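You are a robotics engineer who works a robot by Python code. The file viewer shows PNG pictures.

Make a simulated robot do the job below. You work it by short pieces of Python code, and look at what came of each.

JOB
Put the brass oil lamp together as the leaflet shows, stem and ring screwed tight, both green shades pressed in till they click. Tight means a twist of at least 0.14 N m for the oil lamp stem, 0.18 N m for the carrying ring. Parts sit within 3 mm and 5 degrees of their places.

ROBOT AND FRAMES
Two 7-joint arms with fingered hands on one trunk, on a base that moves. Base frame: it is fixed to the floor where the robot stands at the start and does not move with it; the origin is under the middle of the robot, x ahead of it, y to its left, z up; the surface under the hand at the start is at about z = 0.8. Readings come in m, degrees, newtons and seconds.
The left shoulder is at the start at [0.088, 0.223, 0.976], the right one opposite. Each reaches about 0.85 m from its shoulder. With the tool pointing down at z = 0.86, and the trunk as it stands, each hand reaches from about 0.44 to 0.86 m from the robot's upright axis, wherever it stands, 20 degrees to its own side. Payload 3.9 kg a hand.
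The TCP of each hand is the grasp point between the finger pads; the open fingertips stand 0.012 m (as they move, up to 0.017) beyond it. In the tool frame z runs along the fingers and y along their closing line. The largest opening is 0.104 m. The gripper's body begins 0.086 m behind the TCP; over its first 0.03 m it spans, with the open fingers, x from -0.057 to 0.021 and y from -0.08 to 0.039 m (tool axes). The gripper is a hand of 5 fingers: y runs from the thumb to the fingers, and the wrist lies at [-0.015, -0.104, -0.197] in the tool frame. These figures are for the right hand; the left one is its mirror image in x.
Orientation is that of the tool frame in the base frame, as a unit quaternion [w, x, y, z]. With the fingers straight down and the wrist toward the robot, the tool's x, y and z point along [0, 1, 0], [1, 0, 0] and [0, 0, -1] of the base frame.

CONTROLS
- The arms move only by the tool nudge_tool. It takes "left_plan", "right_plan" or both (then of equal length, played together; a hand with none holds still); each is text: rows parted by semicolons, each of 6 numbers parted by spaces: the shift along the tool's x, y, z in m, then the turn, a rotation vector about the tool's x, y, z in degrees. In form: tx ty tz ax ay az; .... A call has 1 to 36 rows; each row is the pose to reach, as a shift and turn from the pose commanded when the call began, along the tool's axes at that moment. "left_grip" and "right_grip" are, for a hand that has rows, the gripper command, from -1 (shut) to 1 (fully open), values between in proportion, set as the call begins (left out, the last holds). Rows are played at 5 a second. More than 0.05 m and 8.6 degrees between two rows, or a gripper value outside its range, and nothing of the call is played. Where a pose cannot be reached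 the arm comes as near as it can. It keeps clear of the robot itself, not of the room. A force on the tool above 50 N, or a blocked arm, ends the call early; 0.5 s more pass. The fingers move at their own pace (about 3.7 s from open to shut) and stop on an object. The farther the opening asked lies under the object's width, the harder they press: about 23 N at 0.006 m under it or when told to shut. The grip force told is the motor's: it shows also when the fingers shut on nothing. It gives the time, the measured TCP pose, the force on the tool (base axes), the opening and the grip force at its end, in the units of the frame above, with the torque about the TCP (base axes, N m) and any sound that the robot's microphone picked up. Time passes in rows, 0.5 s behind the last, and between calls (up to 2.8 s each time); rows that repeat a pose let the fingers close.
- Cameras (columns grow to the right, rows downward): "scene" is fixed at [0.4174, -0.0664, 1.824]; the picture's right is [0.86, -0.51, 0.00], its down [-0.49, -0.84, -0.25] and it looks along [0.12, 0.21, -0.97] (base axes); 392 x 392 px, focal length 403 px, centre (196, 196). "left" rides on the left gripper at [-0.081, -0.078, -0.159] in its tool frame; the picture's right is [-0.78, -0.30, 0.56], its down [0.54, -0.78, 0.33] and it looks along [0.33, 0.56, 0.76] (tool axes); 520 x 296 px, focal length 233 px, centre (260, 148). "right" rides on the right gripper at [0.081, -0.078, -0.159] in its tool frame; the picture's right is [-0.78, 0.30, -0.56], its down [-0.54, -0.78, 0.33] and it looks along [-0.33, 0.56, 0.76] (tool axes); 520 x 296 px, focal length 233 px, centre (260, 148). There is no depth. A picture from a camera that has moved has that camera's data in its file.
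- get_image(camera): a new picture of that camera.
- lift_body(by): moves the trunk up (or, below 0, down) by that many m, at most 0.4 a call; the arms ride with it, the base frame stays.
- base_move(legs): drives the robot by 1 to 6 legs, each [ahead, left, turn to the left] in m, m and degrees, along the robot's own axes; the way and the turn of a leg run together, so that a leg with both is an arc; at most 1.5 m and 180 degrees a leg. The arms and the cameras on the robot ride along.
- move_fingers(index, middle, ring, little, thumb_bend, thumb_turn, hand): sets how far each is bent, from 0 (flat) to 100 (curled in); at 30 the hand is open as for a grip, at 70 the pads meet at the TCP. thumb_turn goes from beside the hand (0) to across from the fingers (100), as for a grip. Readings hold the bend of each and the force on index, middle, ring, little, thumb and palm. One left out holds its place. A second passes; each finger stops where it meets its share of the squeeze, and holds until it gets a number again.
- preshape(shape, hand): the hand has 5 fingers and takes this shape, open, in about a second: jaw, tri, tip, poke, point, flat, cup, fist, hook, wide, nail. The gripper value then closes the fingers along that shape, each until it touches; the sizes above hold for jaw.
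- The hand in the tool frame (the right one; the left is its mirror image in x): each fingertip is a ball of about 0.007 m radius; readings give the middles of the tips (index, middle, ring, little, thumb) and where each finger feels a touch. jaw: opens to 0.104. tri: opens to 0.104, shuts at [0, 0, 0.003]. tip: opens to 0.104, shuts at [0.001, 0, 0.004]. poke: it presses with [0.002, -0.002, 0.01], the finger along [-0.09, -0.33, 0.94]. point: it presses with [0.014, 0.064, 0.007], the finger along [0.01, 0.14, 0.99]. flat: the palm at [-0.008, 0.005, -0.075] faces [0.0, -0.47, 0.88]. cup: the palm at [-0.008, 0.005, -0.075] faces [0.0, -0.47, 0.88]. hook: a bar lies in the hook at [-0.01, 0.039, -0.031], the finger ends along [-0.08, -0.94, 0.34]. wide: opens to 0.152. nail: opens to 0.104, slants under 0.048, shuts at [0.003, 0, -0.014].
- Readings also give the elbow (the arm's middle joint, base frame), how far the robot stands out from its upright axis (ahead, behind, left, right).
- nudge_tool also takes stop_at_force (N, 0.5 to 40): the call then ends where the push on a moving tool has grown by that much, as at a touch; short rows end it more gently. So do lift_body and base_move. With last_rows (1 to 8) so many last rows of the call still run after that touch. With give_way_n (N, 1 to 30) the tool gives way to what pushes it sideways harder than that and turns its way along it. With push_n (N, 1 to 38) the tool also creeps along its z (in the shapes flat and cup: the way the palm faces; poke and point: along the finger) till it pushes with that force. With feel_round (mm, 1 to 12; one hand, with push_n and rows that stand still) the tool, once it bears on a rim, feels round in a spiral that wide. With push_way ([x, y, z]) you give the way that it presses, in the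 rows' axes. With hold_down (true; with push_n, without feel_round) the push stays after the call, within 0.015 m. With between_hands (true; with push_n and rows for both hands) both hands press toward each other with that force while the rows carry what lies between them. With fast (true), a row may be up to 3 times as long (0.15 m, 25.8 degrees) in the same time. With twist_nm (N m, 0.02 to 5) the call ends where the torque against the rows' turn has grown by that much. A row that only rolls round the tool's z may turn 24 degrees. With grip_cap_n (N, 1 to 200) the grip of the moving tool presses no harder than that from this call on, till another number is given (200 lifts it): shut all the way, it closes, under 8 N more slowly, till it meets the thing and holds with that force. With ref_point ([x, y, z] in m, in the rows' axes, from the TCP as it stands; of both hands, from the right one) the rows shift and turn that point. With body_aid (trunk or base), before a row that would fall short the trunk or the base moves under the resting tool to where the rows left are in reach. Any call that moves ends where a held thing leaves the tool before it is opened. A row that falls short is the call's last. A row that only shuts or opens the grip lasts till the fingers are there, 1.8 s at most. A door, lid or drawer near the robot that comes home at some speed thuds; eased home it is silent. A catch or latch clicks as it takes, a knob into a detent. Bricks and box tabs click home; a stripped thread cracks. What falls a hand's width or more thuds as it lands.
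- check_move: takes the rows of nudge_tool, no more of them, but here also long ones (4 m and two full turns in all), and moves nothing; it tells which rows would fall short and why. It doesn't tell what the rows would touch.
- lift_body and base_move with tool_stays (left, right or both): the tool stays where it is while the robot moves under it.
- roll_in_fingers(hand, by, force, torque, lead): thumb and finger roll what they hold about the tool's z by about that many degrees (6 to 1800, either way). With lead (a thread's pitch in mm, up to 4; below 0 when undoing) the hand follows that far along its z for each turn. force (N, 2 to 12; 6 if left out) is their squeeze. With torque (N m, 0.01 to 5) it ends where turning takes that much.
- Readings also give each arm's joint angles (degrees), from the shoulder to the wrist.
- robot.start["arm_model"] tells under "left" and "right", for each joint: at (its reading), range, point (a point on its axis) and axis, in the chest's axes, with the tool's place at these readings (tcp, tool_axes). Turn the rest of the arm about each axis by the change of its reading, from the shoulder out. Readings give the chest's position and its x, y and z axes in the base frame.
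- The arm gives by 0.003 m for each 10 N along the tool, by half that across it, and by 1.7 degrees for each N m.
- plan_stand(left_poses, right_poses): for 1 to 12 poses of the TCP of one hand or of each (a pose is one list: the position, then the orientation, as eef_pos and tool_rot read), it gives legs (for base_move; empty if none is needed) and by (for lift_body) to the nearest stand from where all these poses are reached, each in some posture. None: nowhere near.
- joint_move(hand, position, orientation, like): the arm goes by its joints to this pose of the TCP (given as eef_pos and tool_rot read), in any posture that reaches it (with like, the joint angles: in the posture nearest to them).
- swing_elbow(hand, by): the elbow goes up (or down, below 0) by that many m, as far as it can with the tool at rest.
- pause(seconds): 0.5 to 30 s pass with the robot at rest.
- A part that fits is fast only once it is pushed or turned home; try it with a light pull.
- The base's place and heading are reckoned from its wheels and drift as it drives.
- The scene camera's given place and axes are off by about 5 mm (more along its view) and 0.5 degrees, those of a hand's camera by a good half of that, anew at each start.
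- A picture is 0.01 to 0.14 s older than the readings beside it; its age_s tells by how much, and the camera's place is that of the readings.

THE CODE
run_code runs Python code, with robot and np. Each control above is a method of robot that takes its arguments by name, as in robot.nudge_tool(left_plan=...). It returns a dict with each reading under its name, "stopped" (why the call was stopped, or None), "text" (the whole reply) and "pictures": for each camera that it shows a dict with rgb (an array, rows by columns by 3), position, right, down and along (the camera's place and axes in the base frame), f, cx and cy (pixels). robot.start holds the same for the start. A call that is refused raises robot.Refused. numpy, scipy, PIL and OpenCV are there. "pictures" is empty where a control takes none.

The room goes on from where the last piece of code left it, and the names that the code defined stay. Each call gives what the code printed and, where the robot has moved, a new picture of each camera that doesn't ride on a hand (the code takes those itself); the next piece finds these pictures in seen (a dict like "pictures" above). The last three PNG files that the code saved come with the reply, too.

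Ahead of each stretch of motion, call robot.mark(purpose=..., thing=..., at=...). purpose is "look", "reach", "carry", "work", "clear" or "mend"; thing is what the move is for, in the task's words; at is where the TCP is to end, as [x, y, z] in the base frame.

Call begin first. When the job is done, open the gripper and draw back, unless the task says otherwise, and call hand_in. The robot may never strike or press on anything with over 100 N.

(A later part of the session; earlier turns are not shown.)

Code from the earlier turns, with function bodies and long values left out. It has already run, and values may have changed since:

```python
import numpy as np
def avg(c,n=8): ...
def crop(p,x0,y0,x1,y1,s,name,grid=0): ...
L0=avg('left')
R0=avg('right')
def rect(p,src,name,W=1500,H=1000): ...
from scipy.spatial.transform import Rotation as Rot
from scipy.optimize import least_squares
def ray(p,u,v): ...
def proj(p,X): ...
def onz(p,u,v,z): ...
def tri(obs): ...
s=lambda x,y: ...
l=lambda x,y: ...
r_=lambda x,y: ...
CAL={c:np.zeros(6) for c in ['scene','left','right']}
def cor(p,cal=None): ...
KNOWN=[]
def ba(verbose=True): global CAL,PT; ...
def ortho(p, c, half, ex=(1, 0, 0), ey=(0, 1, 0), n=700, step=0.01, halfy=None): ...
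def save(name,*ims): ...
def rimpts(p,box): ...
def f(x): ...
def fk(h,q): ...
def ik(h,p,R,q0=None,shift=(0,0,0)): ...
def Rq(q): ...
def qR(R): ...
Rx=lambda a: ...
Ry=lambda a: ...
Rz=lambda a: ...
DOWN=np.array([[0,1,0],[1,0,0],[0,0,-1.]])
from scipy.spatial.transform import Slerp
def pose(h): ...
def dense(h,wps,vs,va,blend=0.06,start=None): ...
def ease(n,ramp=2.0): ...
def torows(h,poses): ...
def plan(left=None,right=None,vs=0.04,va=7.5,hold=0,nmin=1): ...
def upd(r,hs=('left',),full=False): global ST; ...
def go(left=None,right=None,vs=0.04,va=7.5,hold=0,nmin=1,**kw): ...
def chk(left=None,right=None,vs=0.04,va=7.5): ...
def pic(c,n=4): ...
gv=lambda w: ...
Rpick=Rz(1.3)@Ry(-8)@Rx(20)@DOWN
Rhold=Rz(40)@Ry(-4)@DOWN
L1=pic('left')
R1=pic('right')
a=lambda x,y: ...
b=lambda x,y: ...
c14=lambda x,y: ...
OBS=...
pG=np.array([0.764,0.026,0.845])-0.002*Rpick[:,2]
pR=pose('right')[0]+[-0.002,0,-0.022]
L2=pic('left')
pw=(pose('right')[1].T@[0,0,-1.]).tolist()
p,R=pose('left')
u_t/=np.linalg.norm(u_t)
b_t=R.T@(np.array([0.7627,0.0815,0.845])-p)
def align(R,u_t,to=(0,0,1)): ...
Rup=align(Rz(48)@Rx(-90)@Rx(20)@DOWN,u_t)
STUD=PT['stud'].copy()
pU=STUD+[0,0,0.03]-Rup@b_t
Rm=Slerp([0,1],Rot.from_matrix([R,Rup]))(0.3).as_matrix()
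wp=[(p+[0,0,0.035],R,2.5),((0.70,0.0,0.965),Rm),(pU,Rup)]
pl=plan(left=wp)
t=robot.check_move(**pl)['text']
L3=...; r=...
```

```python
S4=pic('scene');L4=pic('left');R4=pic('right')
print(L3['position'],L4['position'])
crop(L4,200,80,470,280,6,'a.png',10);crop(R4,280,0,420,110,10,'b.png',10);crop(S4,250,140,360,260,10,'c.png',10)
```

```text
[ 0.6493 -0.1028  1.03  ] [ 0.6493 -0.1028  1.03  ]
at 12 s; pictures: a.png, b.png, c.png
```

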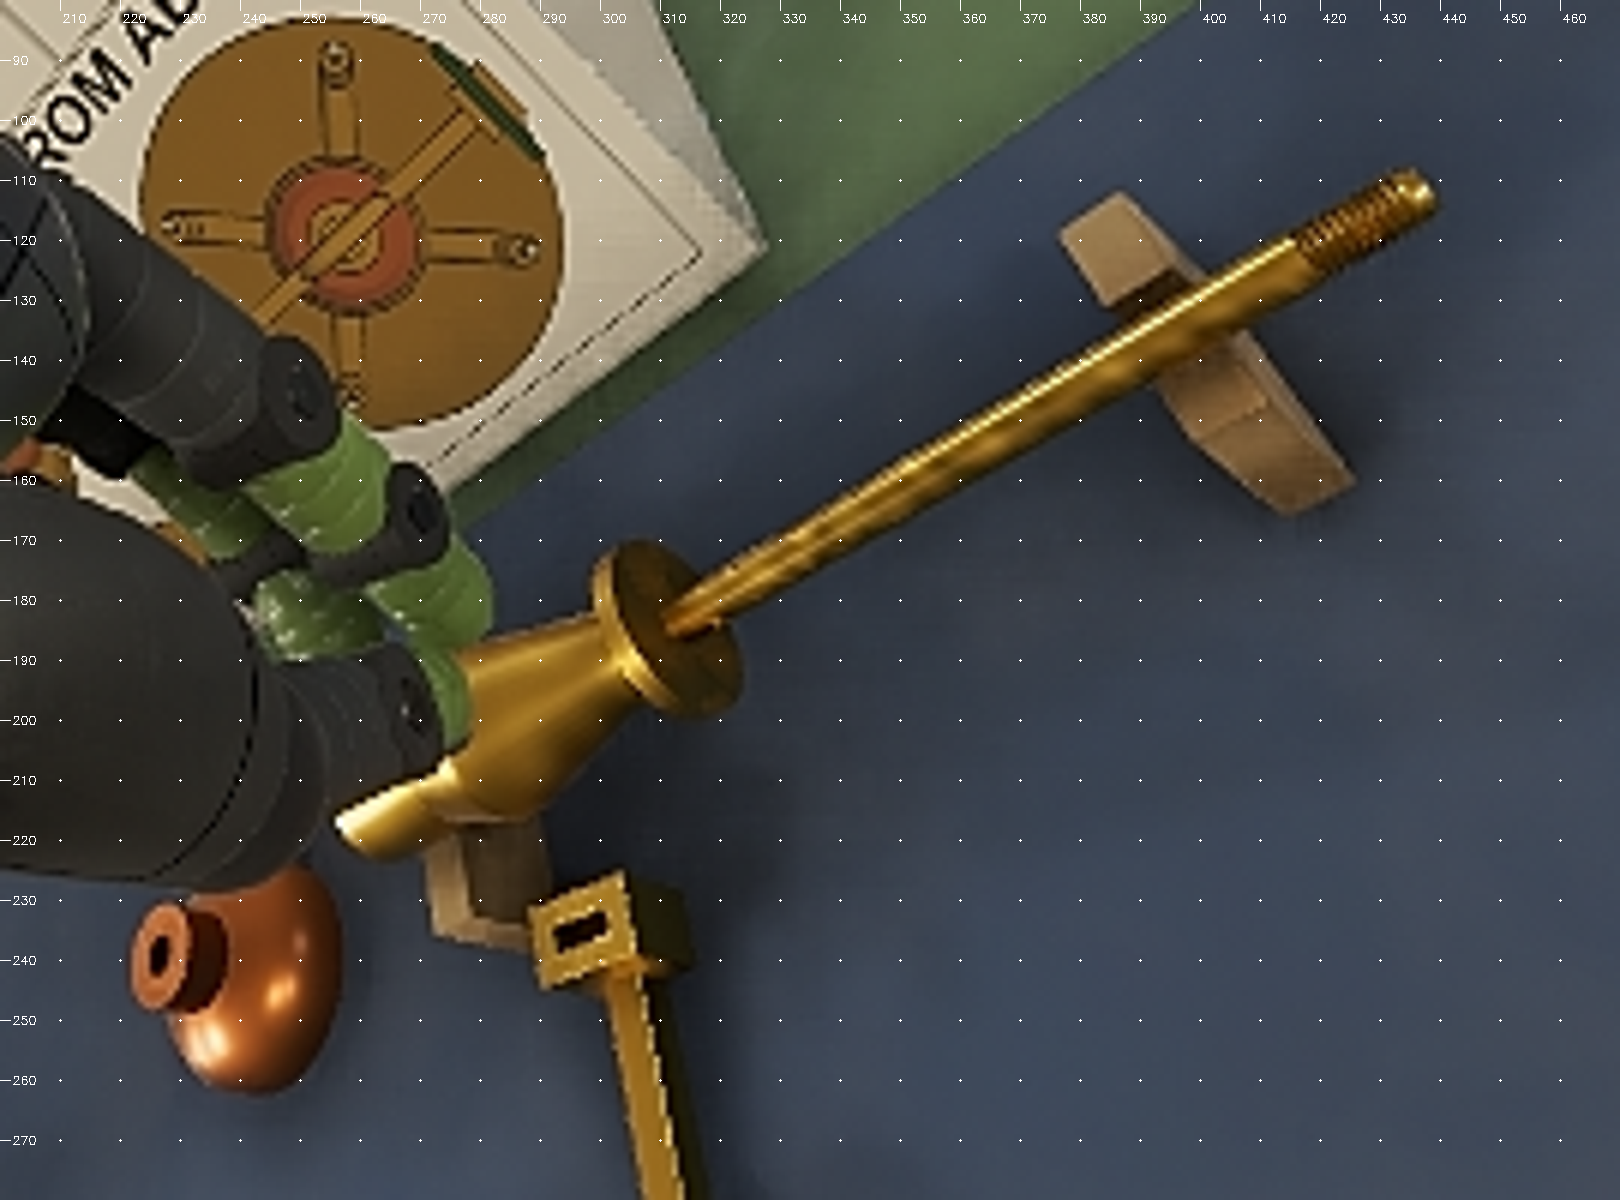

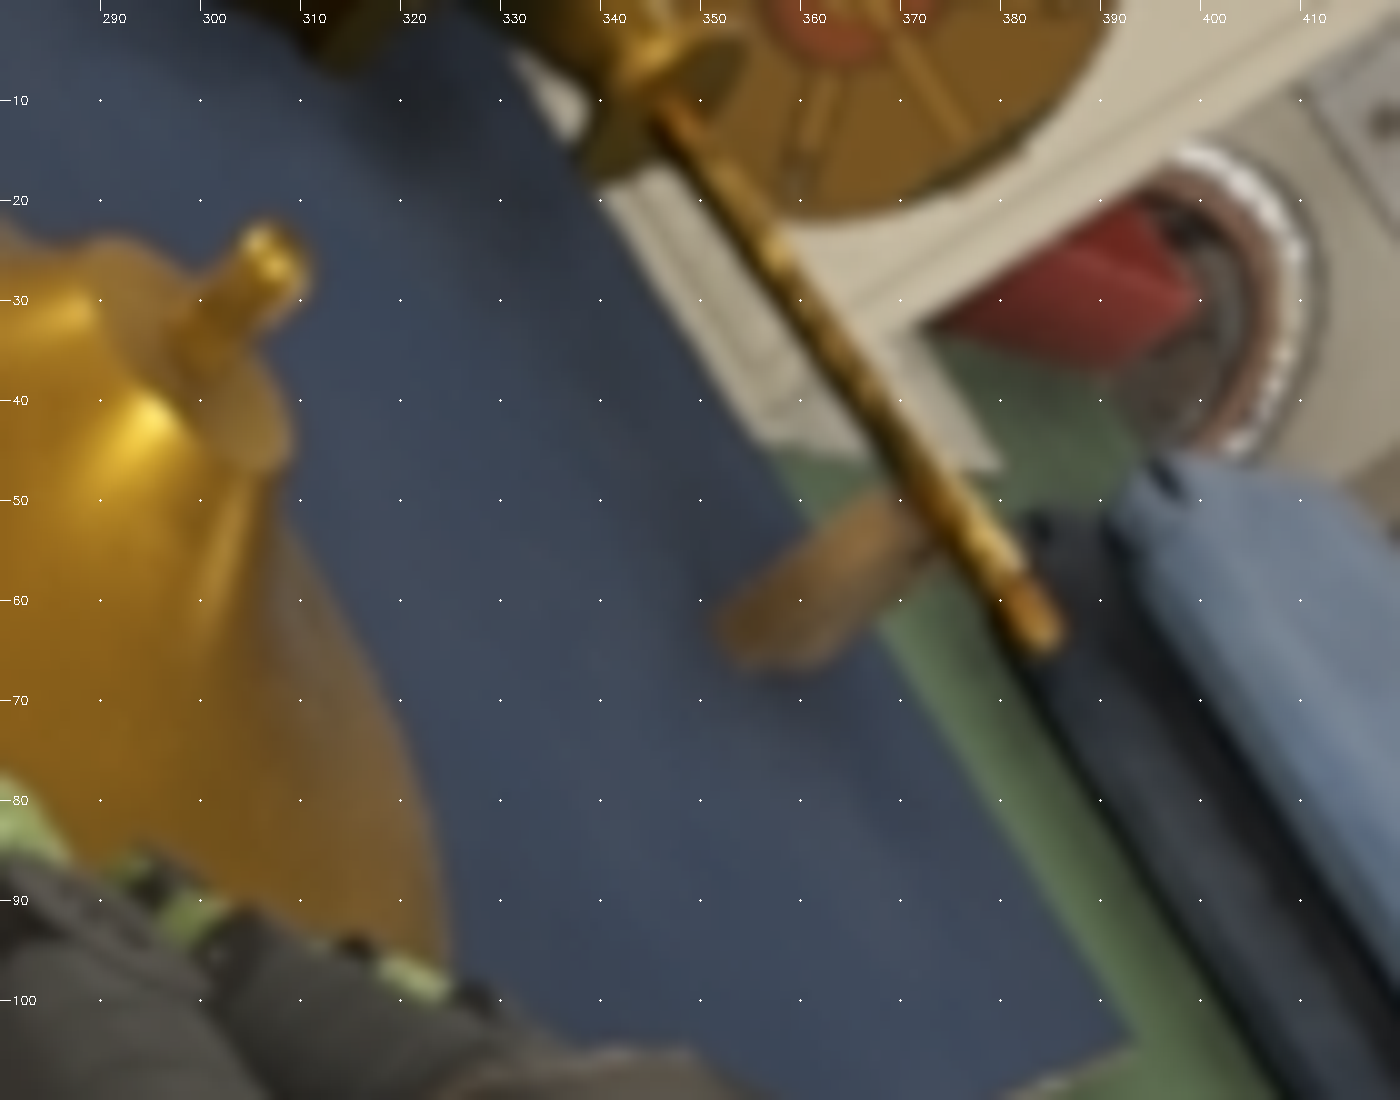

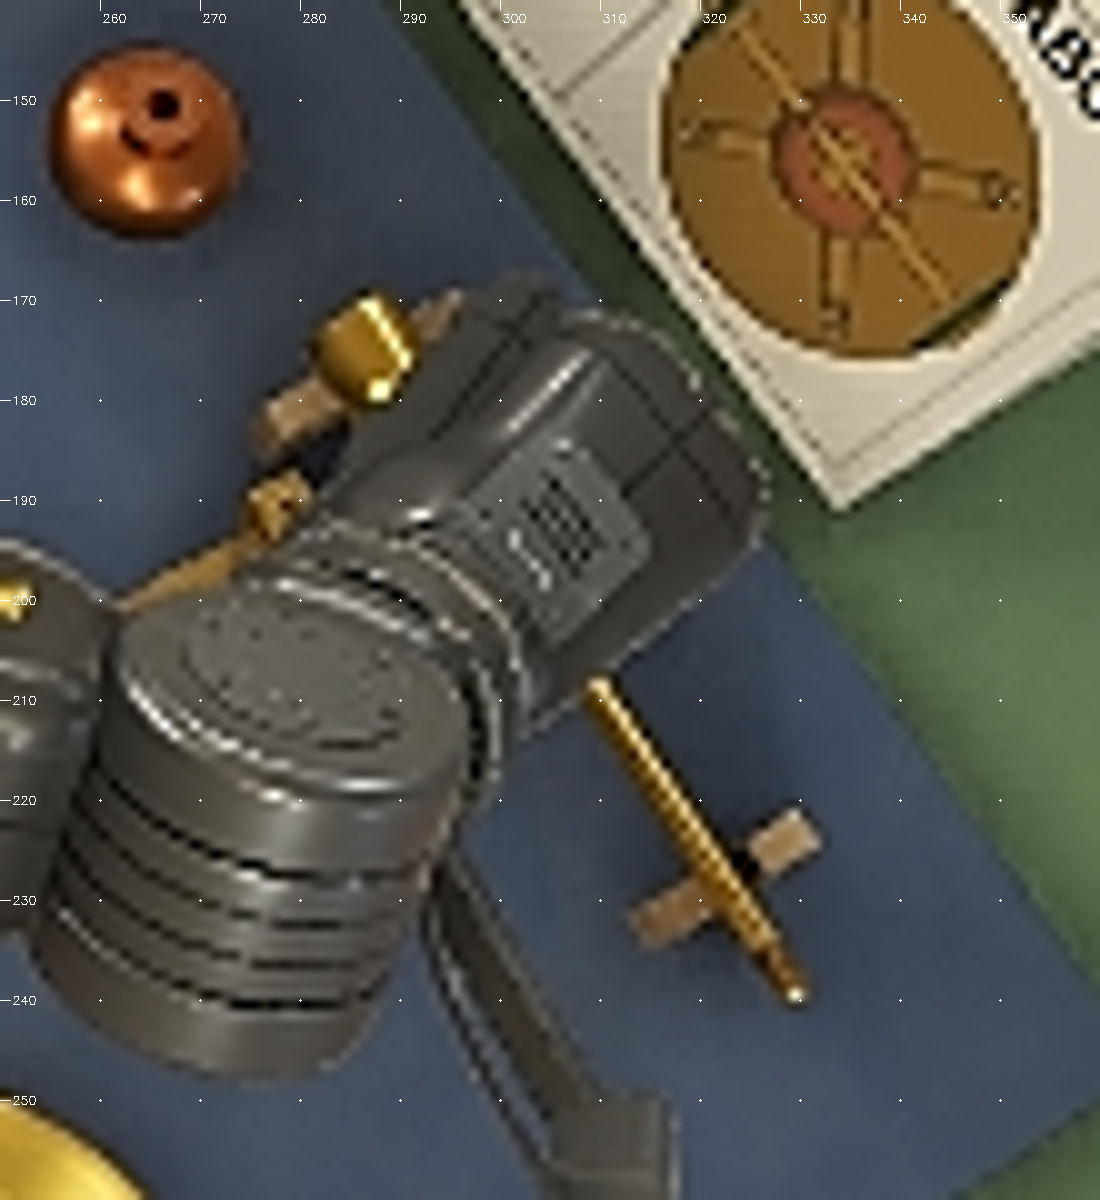

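```python
a=lambda x,y:np.array((200+x/6,80+y/6)); b=lambda x,y:np.array((280+x/10,y/10)); c=lambda x,y:np.array((250+x/10,140+y/10))
OBS+=[('slotF',L4,a(580,930),0.3),('cap',L4,a(158,955),0.3),('leafR',L4,a(769,246),0.5),('vb3',L4,a(1057,233),0.4),('vb4',L4,a(1119,190),0.4),('vb5',L4,a(1286,518),0.5),('vb6',L4,a(1358,481),0.5),('vb1',L4,a(1195,438),0.6)]
a2=lambda x,y:np.array((130+x/4,y/4))
OBS+=[('slotF',L2,a2(563,985),0.4),('cap',L2,a2(292,1021),0.4),('leafR',L2,a2(688,405),0.5),('vb3',L2,a2(846,331),0.4),('vb4',L2,a2(890,284),0.4),('vb5',L2,a2(1087,559),0.5),('vb6',L2,a2(1144,516),0.5),('vb1',L2,a2(965,497),0.5),('vb2',L2,a2(1028,447),0.6),('tip',L2,a2(1192,153),0.8)]
OBS=[o for o in OBS if not (o[0]=='cap' and o[1] is L1) and not(o[0]=='collar') and not (o[0]=='leafR' and o[1] is R1)]
OBS+=[('matc',R4,b(1136,1037),0.5),('stud',R4,b(282,256),0.4),('tip2',L4,a(1424,190),0.5),('tip2',R4,b(1048,643),0.6),('tip2',S4,c(798,998),0.6),('col2',L4,a(676,625),0.5),('col2',R4,b(662,103),0.8)]
ba()
u=PT['tip2']-PT['col2']; print(np.linalg.norm(u)); u/=np.linalg.norm(u); B=PT['col2']-0.08*u; print(u,B,proj(cor(S4),B))
def totool(p,uv,x):
    P_,R=p['pose']; o,d=ray(cor(p),*uv); o=R.T@(o-P_); d=R.T@d; return o+d*(x-o[0])/d[0]
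print('DIP',totool(L2,a2(541,602),-0.017),'PIP',totool(L2,a2(464,527),-0.019),'thumbIP',totool(L2,a2(574,847),-0.010),totool(L2,a2(574,847),-0.014))
```

```text
scene [0.0084 0.9559 6.0025] [-0.5641 -0.3565 -0.4555]
left [ 0.3162 -1.1659 -5.5294] [-0.6557  0.7945 -0.4015]
right [0.9355 2.7013 2.7835] [-0.2165  0.274  -0.4468]
bar [0.6514 0.0494 0.8366] [(-0.1, -0.0), (0.1, 0.2), (0.2, -0.1)]
cap [0.7478 0.1545 0.8431] [(-0.0, 0.1), (0.2, 0.3), (-0.2, 0.1), (0.0, -0.8), (-0.6, -0.1)]
col2 [0.7541 0.0013 0.8495] [(-0.1, 0.0), (0.1, 0.3)]
font [0.5879 0.1471 0.8624] [(0.2, -0.1), (0.1, 0.2), (0.0, -0.1)]
leafR [ 0.8534 -0.0185  0.8018] [(-0.2, 0.4), (0.0, 0.3), (-0.3, -0.3), (0.7, -0.4), (-0.1, 0.2), (-0.5, -0.2)]
matc [ 0.8341 -0.1737  0.8167] [(0.0, -0.3), (0.2, -0.5), (0.1, 0.1), (0.4, 0.1), (-0.2, 0.0)]
matc2 [0.8137 0.5251 0.8031] [(0.0, 0.0), (-0.0, 0.0)]
rackFL [0.5129 0.2247 0.8267] [(-0.1, 0.1), (-0.1, -0.1)]
rackFR [0.5182 0.0634 0.8325] [(-0.2, 0.2), (-0.1, -0.2), (-0.0, 0.0)]
rackNL [0.4722 0.2226 0.8332] [(-0.2, 0.2), (-0.1, -0.1)]
rackNR [0.4786 0.0624 0.8315] [(-0.2, -0.0), (-0.0, -0.2), (-0.0, 0.1)]
slotF [0.7217 0.0473 0.8303] [(0.2, -0.2), (-0.1, 0.1), (0.1, 0.1), (0.6, 0.1), (-0.3, 0.5), (-0.0, -0.5), (-1.1, 0.8)]
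slotN [0.5812 0.0511 0.8339] [(-0.1, 0.1), (-0.0, -0.0), (0.0, 0.0)]
stud [ 0.5256 -0.0889  0.8682] [(0.6, 0.0), (0.5, 2.1), (0.3, -0.0), (-0.3, -0.5)]
tip [ 0.7645 -0.122   0.8464] [(-0.2, -0.3), (-1.1, 0.9), (0.0, -0.1), (0.4, 0.2), (0.5, 0.5), (-0.8, -0.4)]
tip2 [ 0.754  -0.1145  0.856 ] [(0.1, -0.1), (-0.2, -0.2), (-0.1, -0.2)]
vb1 [ 0.7436 -0.079   0.8484] [(1.2, -0.0), (-0.1, -0.3), (-0.6, -0.6), (-0.1, 0.4)]
vb2 [ 0.7439 -0.0886  0.8485] [(0.7, -0.0), (-0.3, -0.3), (-0.5, 0.2)]
vb3 [ 0.783  -0.0773  0.8476] [(0.7, -0.1), (0.2, 0.2), (-0.0, -0.6), (-0.3, 0.4)]
vb4 [ 0.7833 -0.0869  0.848 ] [(0.6, 0.3), (0.0, 0.2), (-0.2, -0.3), (-0.1, -0.1)]
vb5 [ 0.7428 -0.0795  0.8169] [(0.4, 0.1), (-0.1, -0.3), (-0.2, -0.9), (0.0, 0.4)]
vb6 [ 0.7428 -0.0892  0.8181] [(0.3, 0.0), (0.1, -0.4), (-0.7, -0.7), (0.1, 0.3)]
wickF [0.6506 0.132  0.8597] [(0.3, -0.1), (0.1, -0.0), (-0.2, 0.1)]
wickL [0.602  0.2105 0.861 ] [(-0.0, 0.1), (-0.0, -0.0)]
wickN [0.5265 0.162  0.853 ] [(-0.1, 0.1), (-0.1, -0.1)]
wickR [0.5721 0.0836 0.863 ] [(0.2, -0.0), (0.1, 0.1), (-0.0, -0.0)]
0.11601323215141063
[-0.0013 -0.9984  0.0559] [0.7542 0.0812 0.845 ] [284.2697 172.9326]
DIP [-0.017   0.0284  0.0001] PIP [-0.019   0.0344 -0.029 ] thumbIP [-0.01   -0.028  -0.0113] [-0.014  -0.0309 -0.0197]
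at 12 s; pictures: none, as the robot has not moved
```

```python
def cor(p,cal=None,own=None):
    c=(cal or CAL)[p['cam']]+(own if own is not None else p.get('own',0))
    A=np.stack([p['right'],p['down'],p['along']],1)
    B=A@Rot.from_rotvec(c[3:]).as_matrix()
    q=dict(p); q['position']=p['position']+A@c[:3]; q['right'],q['down'],q['along']=B.T
    return q
def ba(verbose=True,so=(0.0006,0.15),show=None):
    global CAL,PT
    names=sorted({o[0] for o in OBS}); names=[n for n in names if sum(o[0]==n for o in OBS)>1]
    pics=list({id(o[1]):o[1] for o in OBS if o[1]['cam']!='scene' and o[0] in names}.values())
    X0=[tri([(o[1],o[2]) for o in OBS if o[0]==n])[0] for n in names]
    cs=['scene','left','right']; n0=18+6*len(pics); ix={id(p):i for i,p in enumerate(pics)}
    sig={'scene':np.array([.003,.003,.007]+[np.radians(.35)]*3),'left':np.array([.0017,.0017,.0035]+[np.radians(.2)]*3)}; sig['right']=sig['left']
    sO=np.array([so[0]]*3+[np.radians(so[1])]*3)
    def f(x):
        cal={c:x[6*i:6*i+6] for i,c in enumerate(cs)}; own=x[18:n0].reshape(-1,6); X=dict(zip(names,x[n0:].reshape(-1,3)))
        cache={}
        def cc(p):
            if id(p) not in cache: cache[id(p)]=cor(p,cal,own[ix[id(p)]] if id(p) in ix else 0)
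            return cache[id(p)]
        r=[cal[c]/sig[c] for c in cs]+[(own/sO).ravel()]
        e=[(proj(cc(p),X[n])-uv)/sg for n,p,uv,sg in OBS if n in X]+[(proj(cor(p,cal,0),Xk)-uv)/sg for Xk,p,uv,sg in KNOWN]
        e=np.concatenate(e); e=e/(1+(e/2)**2)**.25
        return np.concatenate(r+[e])
    res=least_squares(f,np.concatenate([np.zeros(n0)]+X0),x_scale=0.01,max_nfev=30)
    CAL={c:res.x[6*i:6*i+6] for i,c in enumerate(cs)}; PT=dict(zip(names,res.x[n0:].reshape(-1,3)))
    for p,o in zip(pics,res.x[18:n0].reshape(-1,6)): p['own']=o
    if verbose:
        for c in cs: print(c,CAL[c][:3]*1000,np.degrees(CAL[c][3:]))
        nm={id(v):k for k,v in globals().items() if isinstance(v,dict) and 'cam' in v and k[0] in 'SLR'}
        for p in pics: print('  ',nm.get(id(p)),np.round(p['own'][:3]*1000,1),np.round(np.degrees(p['own'][3:]),2))
        for n in (show or names): print(n,PT[n],[tuple(np.round(proj(cor(p),PT[n])-uv,1).tolist()) for m,p,uv,sg in OBS if m==n])
ba(show=['bar','cap','font','slotF','matc','leafR','stud','tip','vb1','vb3','vb5','tip2','col2'])
u=PT['tip2']-PT['col2']; print(np.linalg.norm(u)); u/=np.linalg.norm(u); B=PT['col2']-0.08*u; print(u,B,proj(cor(S4),B))
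print('DIP',totool(L2,a2(541,602),-0.017),'PIP',totool(L2,a2(464,527),-0.019),'thumbIP',totool(L2,a2(574,847),-0.010),totool(L2,a2(574,847),-0.014))
for p in (L1,L2,L4):
    P_,R=p['pose']; print(R.T@(p['position']-P_),R.T@p['along'])
```

```text
scene [-0.5583  0.0879  5.2409] [-0.131  -0.2553 -0.0938]
left [-0.4881  0.1045 -2.0405] [-0.0058  0.046   0.0143]
right [-0.2283 -0.1567  2.9237] [-0.0472  0.0415  0.0376]
   L0 [ 0.   0.2 -0.1] [-0.1   0.03  0.01]
   R0 [ 0.  -0.1  0.1] [0.02 0.02 0.02]
   L1 [ 0.5 -0.  -0.2] [-0.    0.09 -0.03]
   R1 [0.3 0.4 0.2] [-0.06  0.07 -0.01]
   L4 [-0.1 -0.4  0.3] [ 0.08 -0.   -0.02]
   L2 [-0.6  0.2 -0. ] [ 0.02 -0.1   0.06]
   R4 [-0.4 -0.3 -0.2] [ 0.01 -0.07  0.01]
bar [0.6568 0.0555 0.8357] [(-0.1, -0.0), (0.0, 0.1), (0.1, -0.0)]
cap [0.7533 0.1598 0.8457] [(-0.1, 0.1), (0.1, 0.0), (-0.1, -0.0), (-0.0, -0.1), (-0.0, -0.1)]
font [0.5931 0.1534 0.8631] [(0.1, -0.0), (0.1, 0.2), (0.0, -0.1)]
slotF [0.727  0.053  0.8304] [(0.1, -0.3), (-0.1, -0.1), (-0.0, 0.2), (0.1, 0.1), (-0.0, -0.2), (0.2, 0.0), (-0.2, -0.0)]
matc [ 0.8389 -0.1706  0.8137] [(0.1, 0.1), (0.2, 0.1), (-0.1, 0.1), (0.0, -0.2), (0.1, 0.4)]
leafR [ 0.8593 -0.0136  0.8021] [(-0.1, 0.3), (-0.0, 0.1), (-0.2, -0.3), (0.1, -0.4), (0.1, 0.5), (-0.2, -0.2)]
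stud [ 0.5293 -0.083   0.8672] [(0.6, 0.1), (0.3, 0.7), (-0.0, -0.1), (-0.2, -0.3)]
tip [ 0.7685 -0.1179  0.8441] [(-0.4, 0.1), (-0.4, 0.5), (-0.2, 0.5), (0.2, 0.1), (-0.1, 0.0), (-0.5, -0.5)]
vb1 [ 0.7482 -0.0739  0.8461] [(0.3, -0.1), (-0.1, -0.2), (-0.5, 0.1), (-0.1, 0.1)]
vb3 [ 0.7881 -0.0726  0.8459] [(-0.1, -0.2), (0.2, 0.0), (0.1, -0.2), (-0.1, 0.4)]
vb5 [ 0.7476 -0.074   0.8142] [(-0.3, 0.1), (-0.0, 0.0), (0.1, -0.1), (0.1, 0.0)]
tip2 [ 0.7584 -0.1101  0.8542] [(0.0, -0.1), (-0.2, -0.2), (-0.1, -0.1)]
col2 [0.7601 0.0072 0.8483] [(-0.1, 0.1), (0.3, 0.6)]
0.11741267379714197
[-0.0147 -0.9987  0.0498] [0.7613 0.087  0.8444] [284.5221 172.6103]
DIP [-0.017   0.0254 -0.0101] PIP [-0.019   0.0311 -0.0369] thumbIP [-0.01   -0.0274 -0.0198] [-0.014  -0.0304 -0.0279]
[-0.081  -0.0783 -0.159 ] [0.3344 0.555  0.7617]
[-0.0795 -0.0781 -0.1594] [0.3315 0.5532 0.7642]
[-0.081  -0.0788 -0.1597] [0.3349 0.5548 0.7617]
at 12 s; pictures: none, as the robot has not moved
```

```python
CMD={'left':pose('left'),'right':pose('right')}
_dense=dense
def dense(h,wps,vs,va,blend=0.06,start=None): return _dense(h,wps,vs,va,blend,start=CMD[h])
def torows(h,poses):
    p0,R0_=CMD[h]
    return '; '.join(' '.join('%.5f'%v for v in np.concatenate([R0_.T@(p-p0),np.degrees(Rot.from_matrix(R0_.T@R).as_rotvec())])) for p,R in poses)
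def go(left=None,right=None,vs=0.04,va=7.5,hold=0,nmin=1,**kw):
    pl=plan(left,right,vs,va,hold,nmin)
    r=upd(robot.nudge_tool(**pl,**kw),[k[:-5] for k in pl])
    for h,w in (('left',left),('right',right)):
        if w:
            tgt=(np.array(w[-1][0],float),w[-1][1] if w[-1][1] is not None else CMD[h][1])
            CMD[h]=pose(h) if (r['stopped'] or 'push_n' in kw or 'give_way_n' in kw) else tgt
            print('   off mm',np.round((pose(h)[0]-tgt[0])*1000,1),'deg',np.round(np.degrees(Rot.from_matrix(pose(h)[1]@tgt[1].T).as_rotvec()),1))
    return r
CAMT={}
for h,p in (('left',L0),('right',R0)):
    P_=np.array(robot.start[h+'_eef_pos']);R=Rq(robot.start[h+'_tool_rot'])
    CAMT[h]=(R.T@(p['position']-P_),R.T@np.stack([p['right'],p['down'],p['along']],1))
def pic(c,n=3):
    robot.get_image(camera=c)
    p=avg(c,n); p['cam']=c
    if c!='scene':
        R=Rot.from_matrix(np.stack([p['right'],p['down'],p['along']],1)@CAMT[c][1].T).as_matrix()
        p['pose']=(p['position']-R@CAMT[c][0],R)
    return p
u=np.array([-0.0147,-0.999,0.042]); u/=np.linalg.norm(u); B=np.array([0.7613,0.0875,0.8442])
xt=-u; zt=np.array([0.02,0,-1.]); zt-=xt*(zt@xt); zt/=np.linalg.norm(zt); Rpick=np.stack([xt,np.cross(zt,xt),zt],1)
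Rpick=Rx(3)@Rpick
pG=B+0.050*u+0.001*Rpick[:,2]; print(pG)
robot.mark(purpose='mend',thing='oil lamp stem',at=pG.tolist())
r=go(left=[(pG+[0,0,0.035],Rpick,6),(pG,Rpick,3)],left_grip=gv(0.042),hold=1)
L5=pic('left'); print(L5['pose'][0],r['left_fingertips'])
crop(L5,180,0,480,296,5,'a.png',10); print(proj(cor(L5),PT['tip2']),proj(cor(L5),PT['col2']))
```

```text
[0.7606 0.0376 0.8453]
t 14.8 stopped: None {'right_still pressing with': 8, 'right_touch': [None, [-0.0088, 0.1069, -0.0152], None, None, None], "left joints allow a turn about the tool's z of": [50.0, -40.0]}
  left [0.762, 0.0382, 0.8455] [0.003, 0.711, 0.703, 0.012] F [0.2, 0.2, 0.8] T [0.02, 0.02, 0.0] w 0.0412 g 0.0 ff [0.0, 0.1, 0.1, 0.0, 0.1, 0.0] q [109.3, 6.2, -81.3, 48.4, 60.1, -70.6, 43.7]
   off mm [1.4 0.6 0.2] deg [ 0.1 -0.1  0.2]
[0.7619 0.0372 0.8454] [[-0.009, 0.0279, 0.004], [0.0089, 0.0281, 0.0047], [0.0251, -0.0075, -0.0549], [0.0377, -0.0074, -0.0616], [0.0, -0.0293, 0.0023]]
[452.0179  69.4972] [292.3478 173.074 ]
at 15 s; pictures: scene, a.png
```

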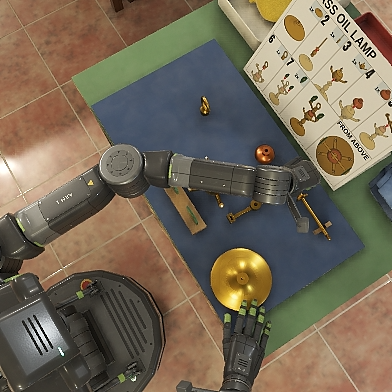

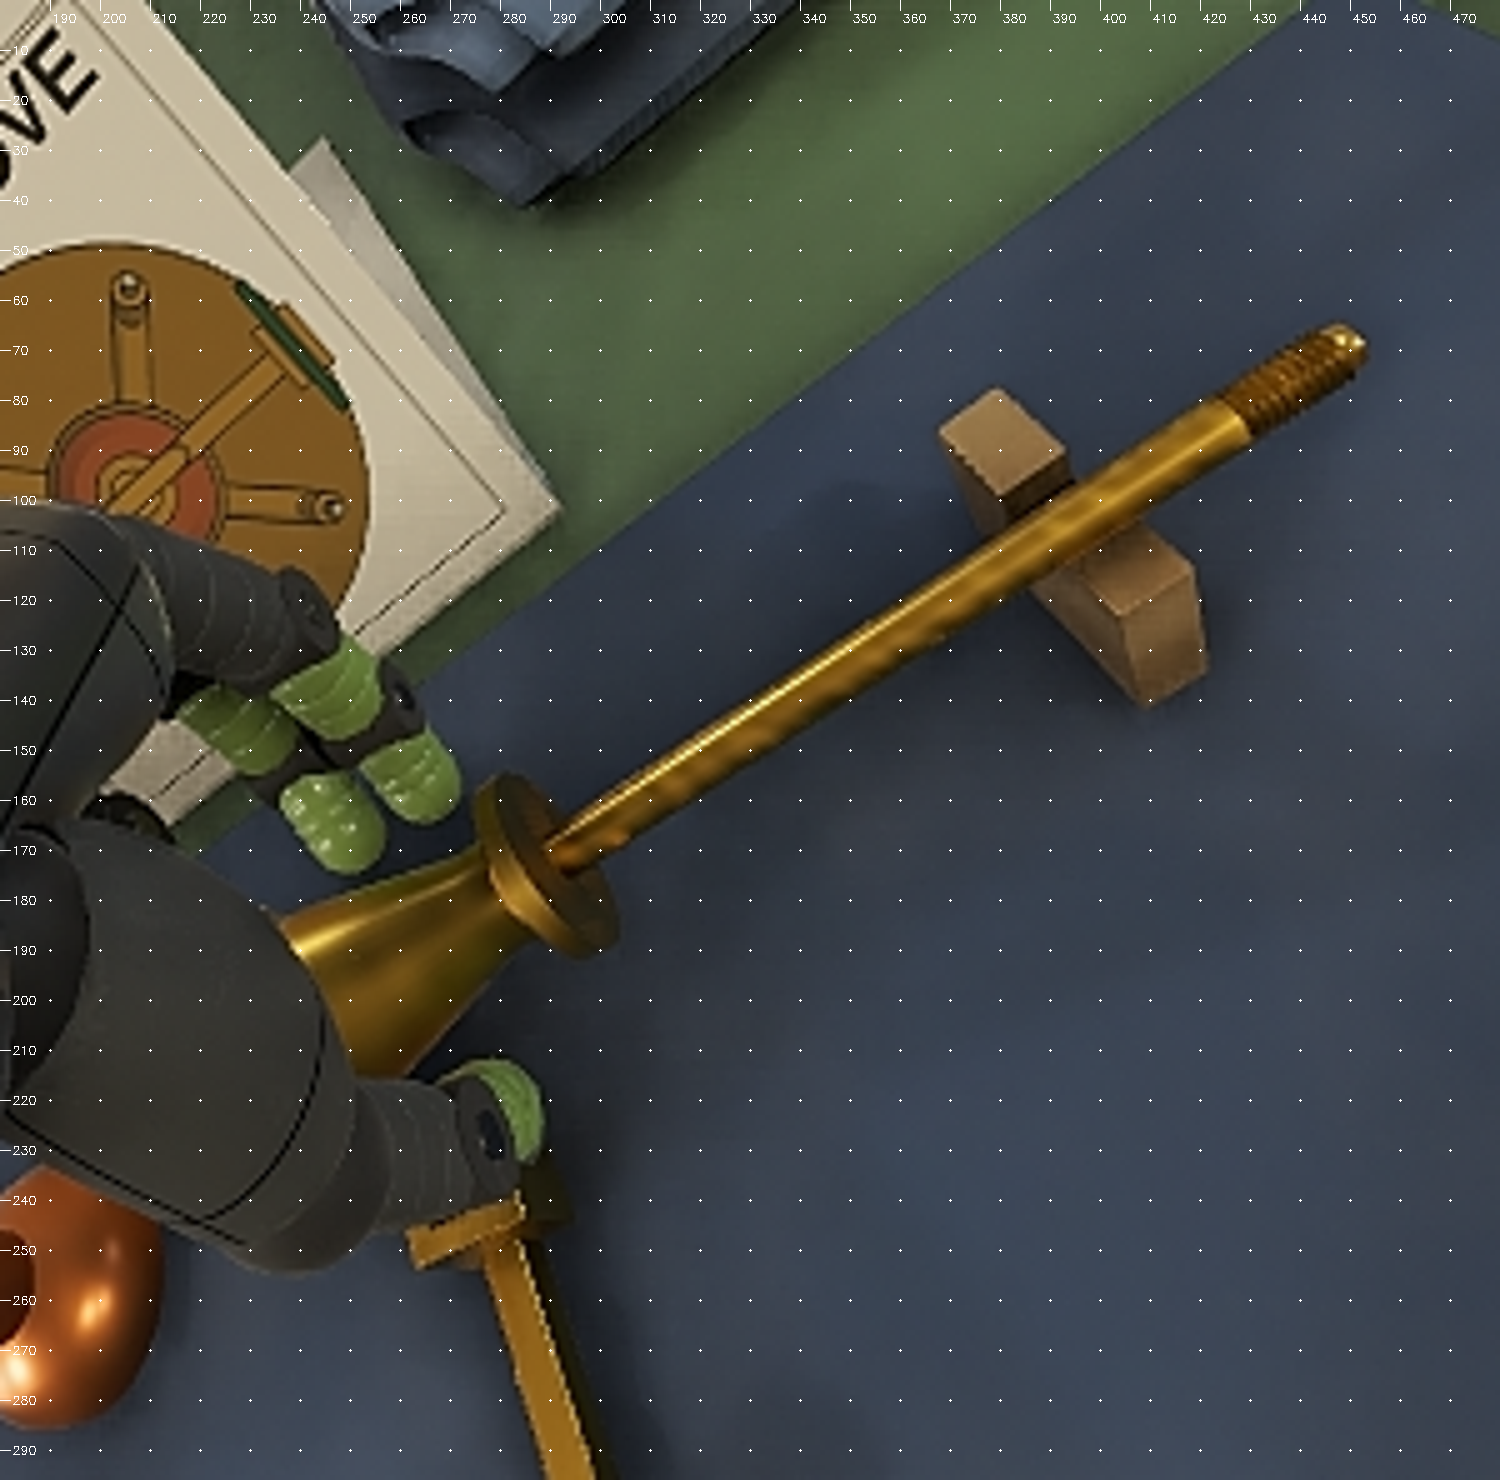

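```python
r=go(left=[(pG,Rpick)],left_grip=-1,hold=5)
print(r['left_fingertips'],r['right_contact_force'],r['right_eef_pos'])
```

```text
t 17.8 stopped: None {'left_mean force': [0.12, -0.02, -0.08], 'left_touch': [[-0.0064, 0.0102, 0.0029], [0.0099, 0.0157, 0.0048], None, None, [0.001, -0.0125, 0.0035]], 'right_mean force': [0.04, -0.74, 8.02], 'right_still pressing with': 8, 'right_touch': [None, [-0.0103, 0.1068, -0.0146], None, None, None], "left joints allow a turn about the tool's z of": [50.0, -40.0]}
  left [0.7615, 0.0377, 0.8455] [0.003, 0.712, 0.702, 0.009] F [0.6, 0.1, -0.4] T [0.04, 0.0, 0.01] w 0.0185 g 21.8 ff [10.0, 9.0, 0.0, 0.1, 18.3, 0.0] q [109.3, 6.3, -81.1, 48.3, 60.4, -70.7, 43.6]
   off mm [0.9 0.1 0.2] deg [-0.1  0.1  0. ]
[[-0.0075, 0.0141, 0.0042], [0.0086, 0.0199, 0.004], [0.0254, -0.0054, -0.0653], [0.0366, -0.0056, -0.0718], [0.0008, -0.0174, 0.0028]] [-1.8, -1.7, 8.1] [0.4399, -0.1998, 0.798]
at 18 s; pictures: scene
```

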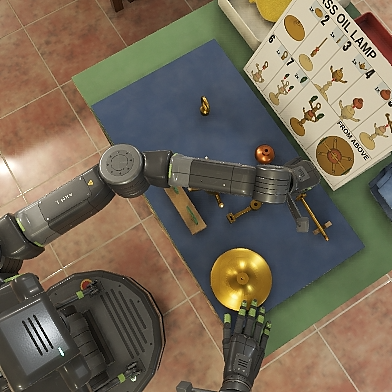

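```python
L6=pic('left')
robot.mark(purpose='carry',thing='oil lamp stem',at=[0.529,-0.083,0.945])
r=go(left=[(pG+[0,0,0.010],Rpick)],vs=0.004,hold=2)
print(r['left_fingertips'])
L7=pic('left');R7=pic('right')
crop(L6,220,40,480,240,4,'a.png',10);crop(L7,220,40,480,240,4,'b.png',10);crop(R7,280,0,420,110,8,'c.png',10)
```

```text
t 19.7 stopped: None {'left_mean force': [-0.31, -0.47, -2.83], 'left_touch': [[-0.0082, 0.0102, 0.0027], [0.0108, 0.0156, 0.0046], None, None, [0.001, -0.0116, 0.0029]], 'right_mean force': [0.15, -0.5, 8.16], 'right_still pressing with': 8, 'right_touch': [None, [-0.0095, 0.1071, -0.0149], None, None, None], "left joints allow a turn about the tool's z of": [50.0, -40.0]}
  left [0.7605, 0.0384, 0.8551] [0.004, 0.712, 0.702, 0.009] F [0.9, 0.2, -1.8] T [-0.01, 0.0, -0.01] w 0.0177 g 23.3 ff [9.7, 10.2, 0.1, 0.0, 20.4, 0.0] q [110.1, 6.1, -80.5, 47.9, 60.8, -71.5, 42.9]
   off mm [-0.1  0.8 -0.2] deg [-0.2  0.1  0. ]
[[-0.0093, 0.014, 0.0039], [0.0086, 0.0199, 0.004], [0.025, -0.0046, -0.0654], [0.0366, -0.0056, -0.0718], [0.0008, -0.0174, 0.0028]]
at 20 s; pictures: scene, a.png, b.png, c.png
```

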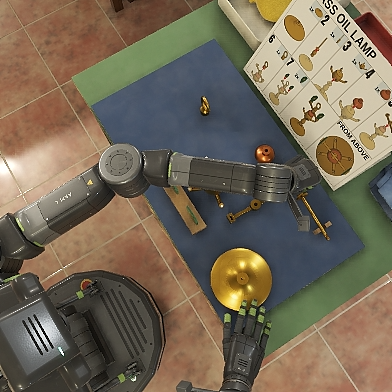

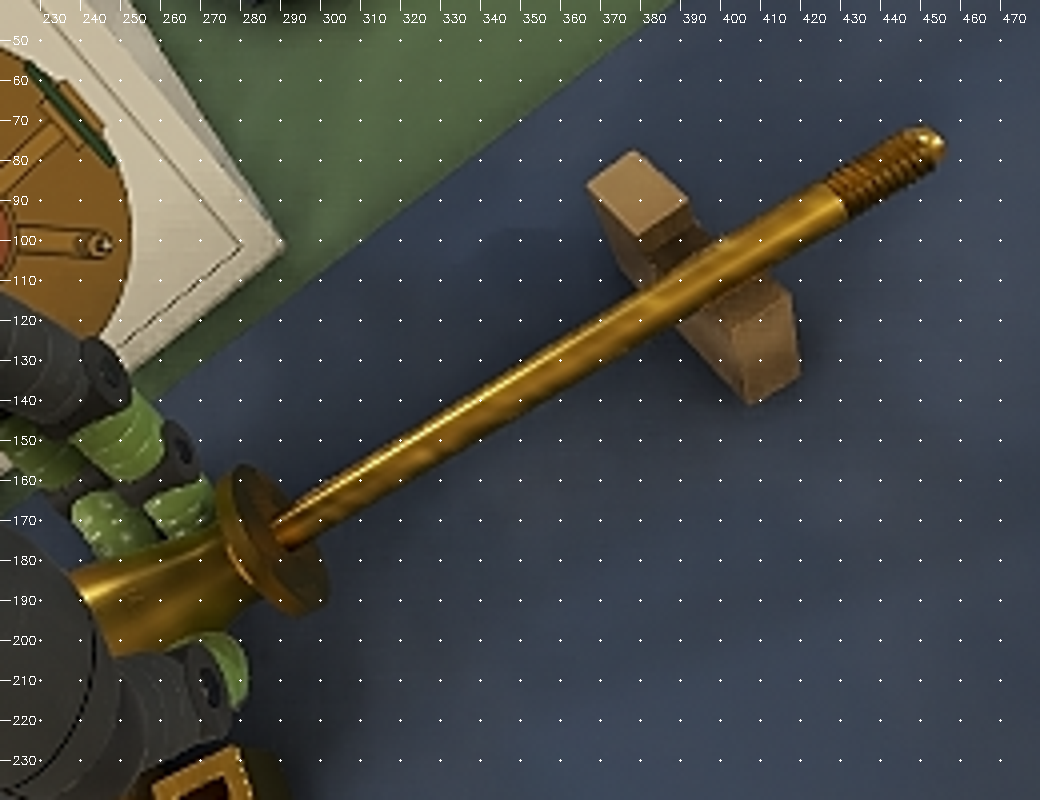

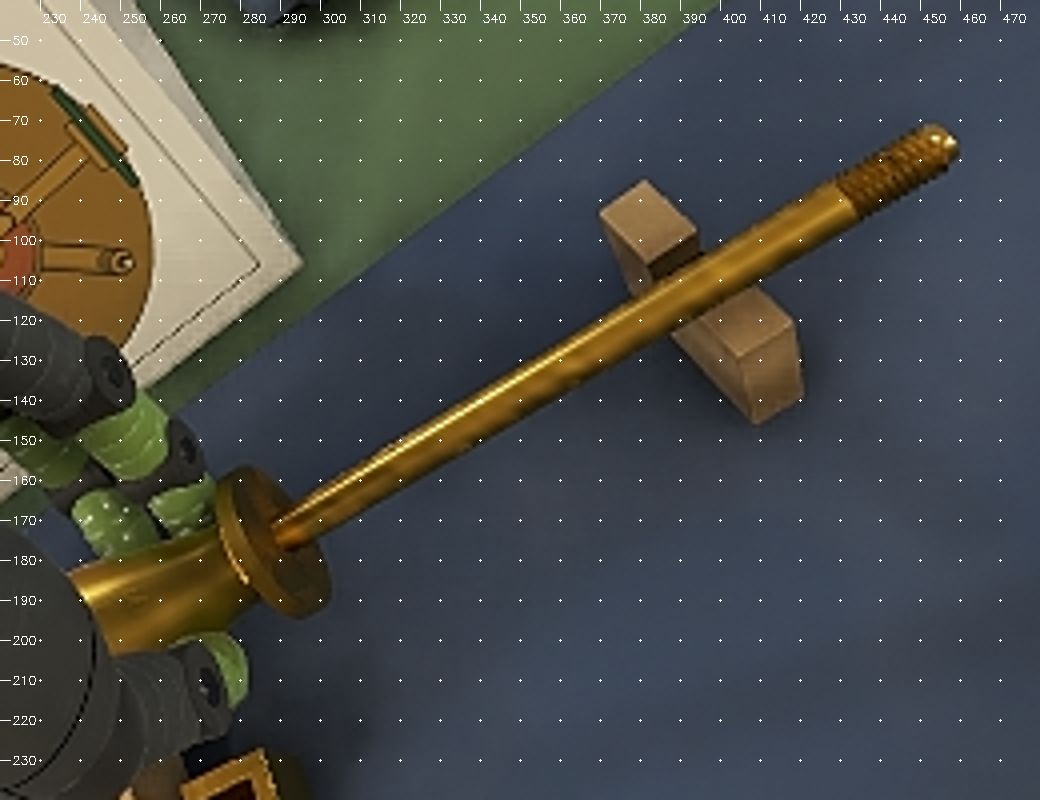

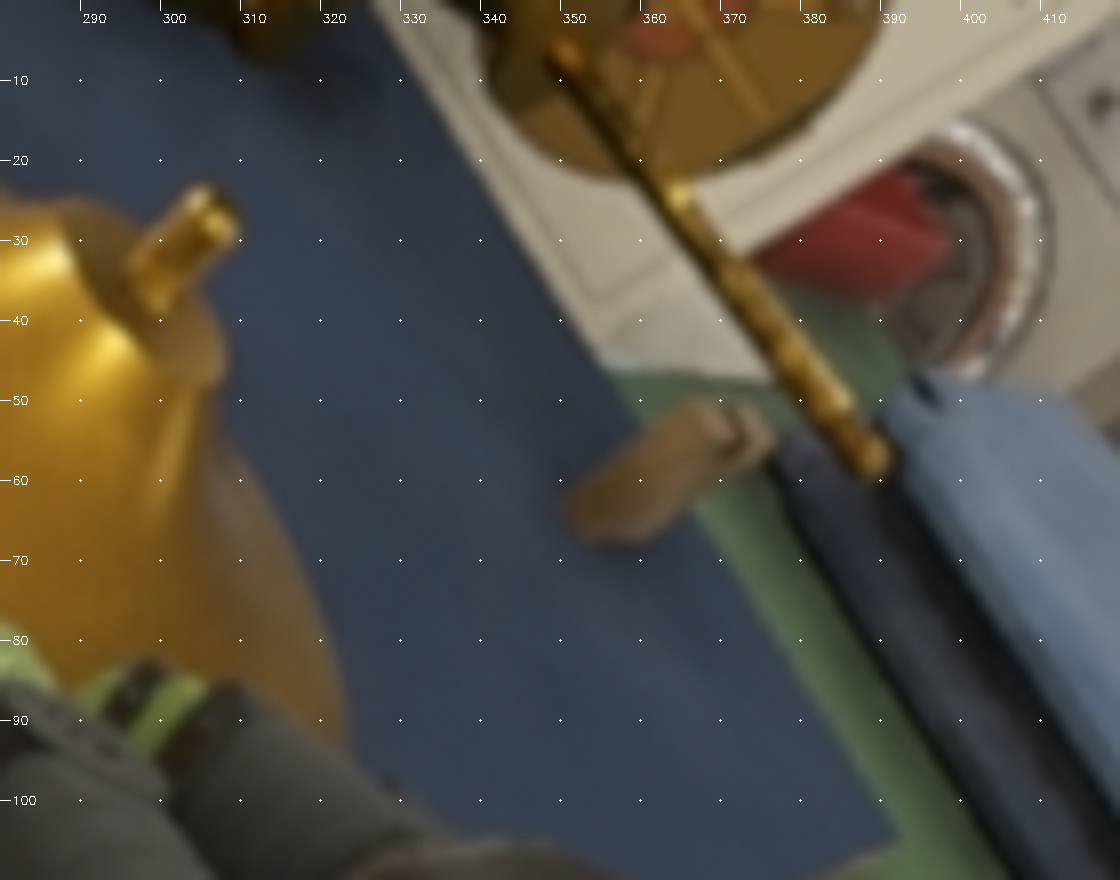

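```python
T_,e1=tri([(cor(L7),(456.3,75)),(cor(R7),(389.6,59))]); C_,e2=tri([(cor(L7),(290.3,174.5)),(cor(R7),(349.4,5.6))])
p,R=L7['pose']; print(T_,e1,C_,e2,np.linalg.norm(T_-C_))
t_t=R.T@(T_-p); c_t=R.T@(C_-p); u_t=(t_t-c_t)/np.linalg.norm(t_t-c_t); b_t=t_t-0.199*u_t; print(t_t,c_t,u_t,b_t)
STUD=np.array([0.529,-0.083,0.868])
Rup=align(Rz(42)@Rx(-90)@DOWN,u_t)
pU=STUD+[0,0,0.012]-Rup@b_t
p,R=CMD['left']; sl=Slerp([0,1],Rot.from_matrix([R,Rup]))
wp=[(p+[0,0,0.03],R,2),((0.71,0.0,0.95),sl(0.25).as_matrix()),(pU+[0,0,0.025],Rup),(pU,Rup,2.5)]
q=None
for w in wp[:2]+[((0.62,-0.04,0.955),sl(0.62).as_matrix())]+wp[2:]:
    o=ik('left',w[0],w[1],q); q=o[0]; print(o)
pl=plan(left=wp,vs=0.03,va=6); t=robot.check_move(**pl)['text']; print(pU,pl['left_plan'].count(';'),t)
if 'every row is in reach' in t and abs(u_t[0])>0.99:
    robot.mark(purpose='carry',thing='oil lamp stem',at=pU.tolist())
    r=go(left=wp,vs=0.03,va=6,hold=2); print(r['left_fingertips'],r['left_elbow'],r['right_contact_force'],r['right_eef_pos'])
    S8=pic('scene',6);L8=pic('left');R8=pic('right')
    crop(L8,180,0,520,296,4,'a.png',20);crop(R8,270,0,360,70,12,'b.png',10);crop(S8,195,235,290,320,12,'c.png',10)
```

```text
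[ 0.7541 -0.1081  0.8656] [array([-0.4,  0.5]), array([0.2, 0.1])] [0.7613 0.0115 0.8565] [array([-0.4,  0.5]), array([0.1, 0.3])] 0.12020256315150128
[-0.1461 -0.006  -0.0107] [-0.0265 -0.0002 -0.0004] [-0.9951 -0.048  -0.0861] [0.0519 0.0036 0.0064]
(array([113.,   5., -79.,  45.,  62., -73.,  40.]), 0.0, array([0.4145, 0.2284, 1.0167]), array([0.6526, 0.0521, 1.0806]))
(array([111.,  16., -72.,  73.,  56., -75.,  72.]), 0.0, array([0.4075, 0.2923, 1.0114]), array([0.5737, 0.0616, 1.1163]))
(array([ 94.,  22., -62., 110.,  28., -82., 118.]), 0.0, array([0.3952, 0.3258, 0.9185]), array([0.4409, 0.0559, 1.0484]))
(array([ 78.,   9., -69., 126., -13., -98., 152.]), 0.0, array([0.38  , 0.2574, 0.8276]), array([ 0.317 , -0.0055,  0.9645]))
(array([ 75.,  11., -72., 126., -17., -96., 154.]), 0.0, array([0.3723, 0.2652, 0.8151]), array([ 0.317 , -0.0055,  0.9395]))
[ 0.5269 -0.0823  0.9324] 22 every row is in reach
left fingertips at the last pose, as now bent (base frame): [[0.542, -0.076, 0.941], [0.543, -0.071, 0.923], [0.479, -0.035, 0.914], [0.473, -0.032, 0.902], [0.517, -0.096, 0.933]]
t 24.8 stopped: None {'left_mean force': [0.61, -0.33, -3.09], 'left_touch': [[-0.006, 0.0099, 0.0033], [0.0108, 0.0154, 0.0037], None, None, [0.0026, -0.0125, 0.0024]], 'right_mean force': [0.16, -1.33, 7.85], 'right_still pressing with': 8, 'right_touch': [None, [-0.0087, 0.1078, -0.015], None, None, None], "left joints allow a turn about the tool's z of": [320.0, -70.0]}
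  left [0.5272, -0.0824, 0.9338] [0.609, 0.285, 0.681, -0.29] F [1.2, -0.1, -3.4] T [-0.01, -0.01, -0.04] w 0.0182 g 22.7 ff [11.1, 9.3, 0.0, 0.0, 20.4, 0.1] q [75.7, 10.9, -71.9, 125.9, -16.2, -96.7, 153.7]
   off mm [ 0.3 -0.1  1.4] deg [ 0.2  0.1 -0.1]
[[-0.0067, 0.0141, 0.0039], [0.0086, 0.0199, 0.004], [0.025, -0.0046, -0.0654], [0.0366, -0.0056, -0.0718], [0.0011, -0.0161, 0.0017]] [0.3754, 0.2669, 0.8161] [-0.6, -1.4, 8.2] [0.4405, -0.1995, 0.7984]
at 25 s; pictures: scene, a.png, b.png, c.png
```

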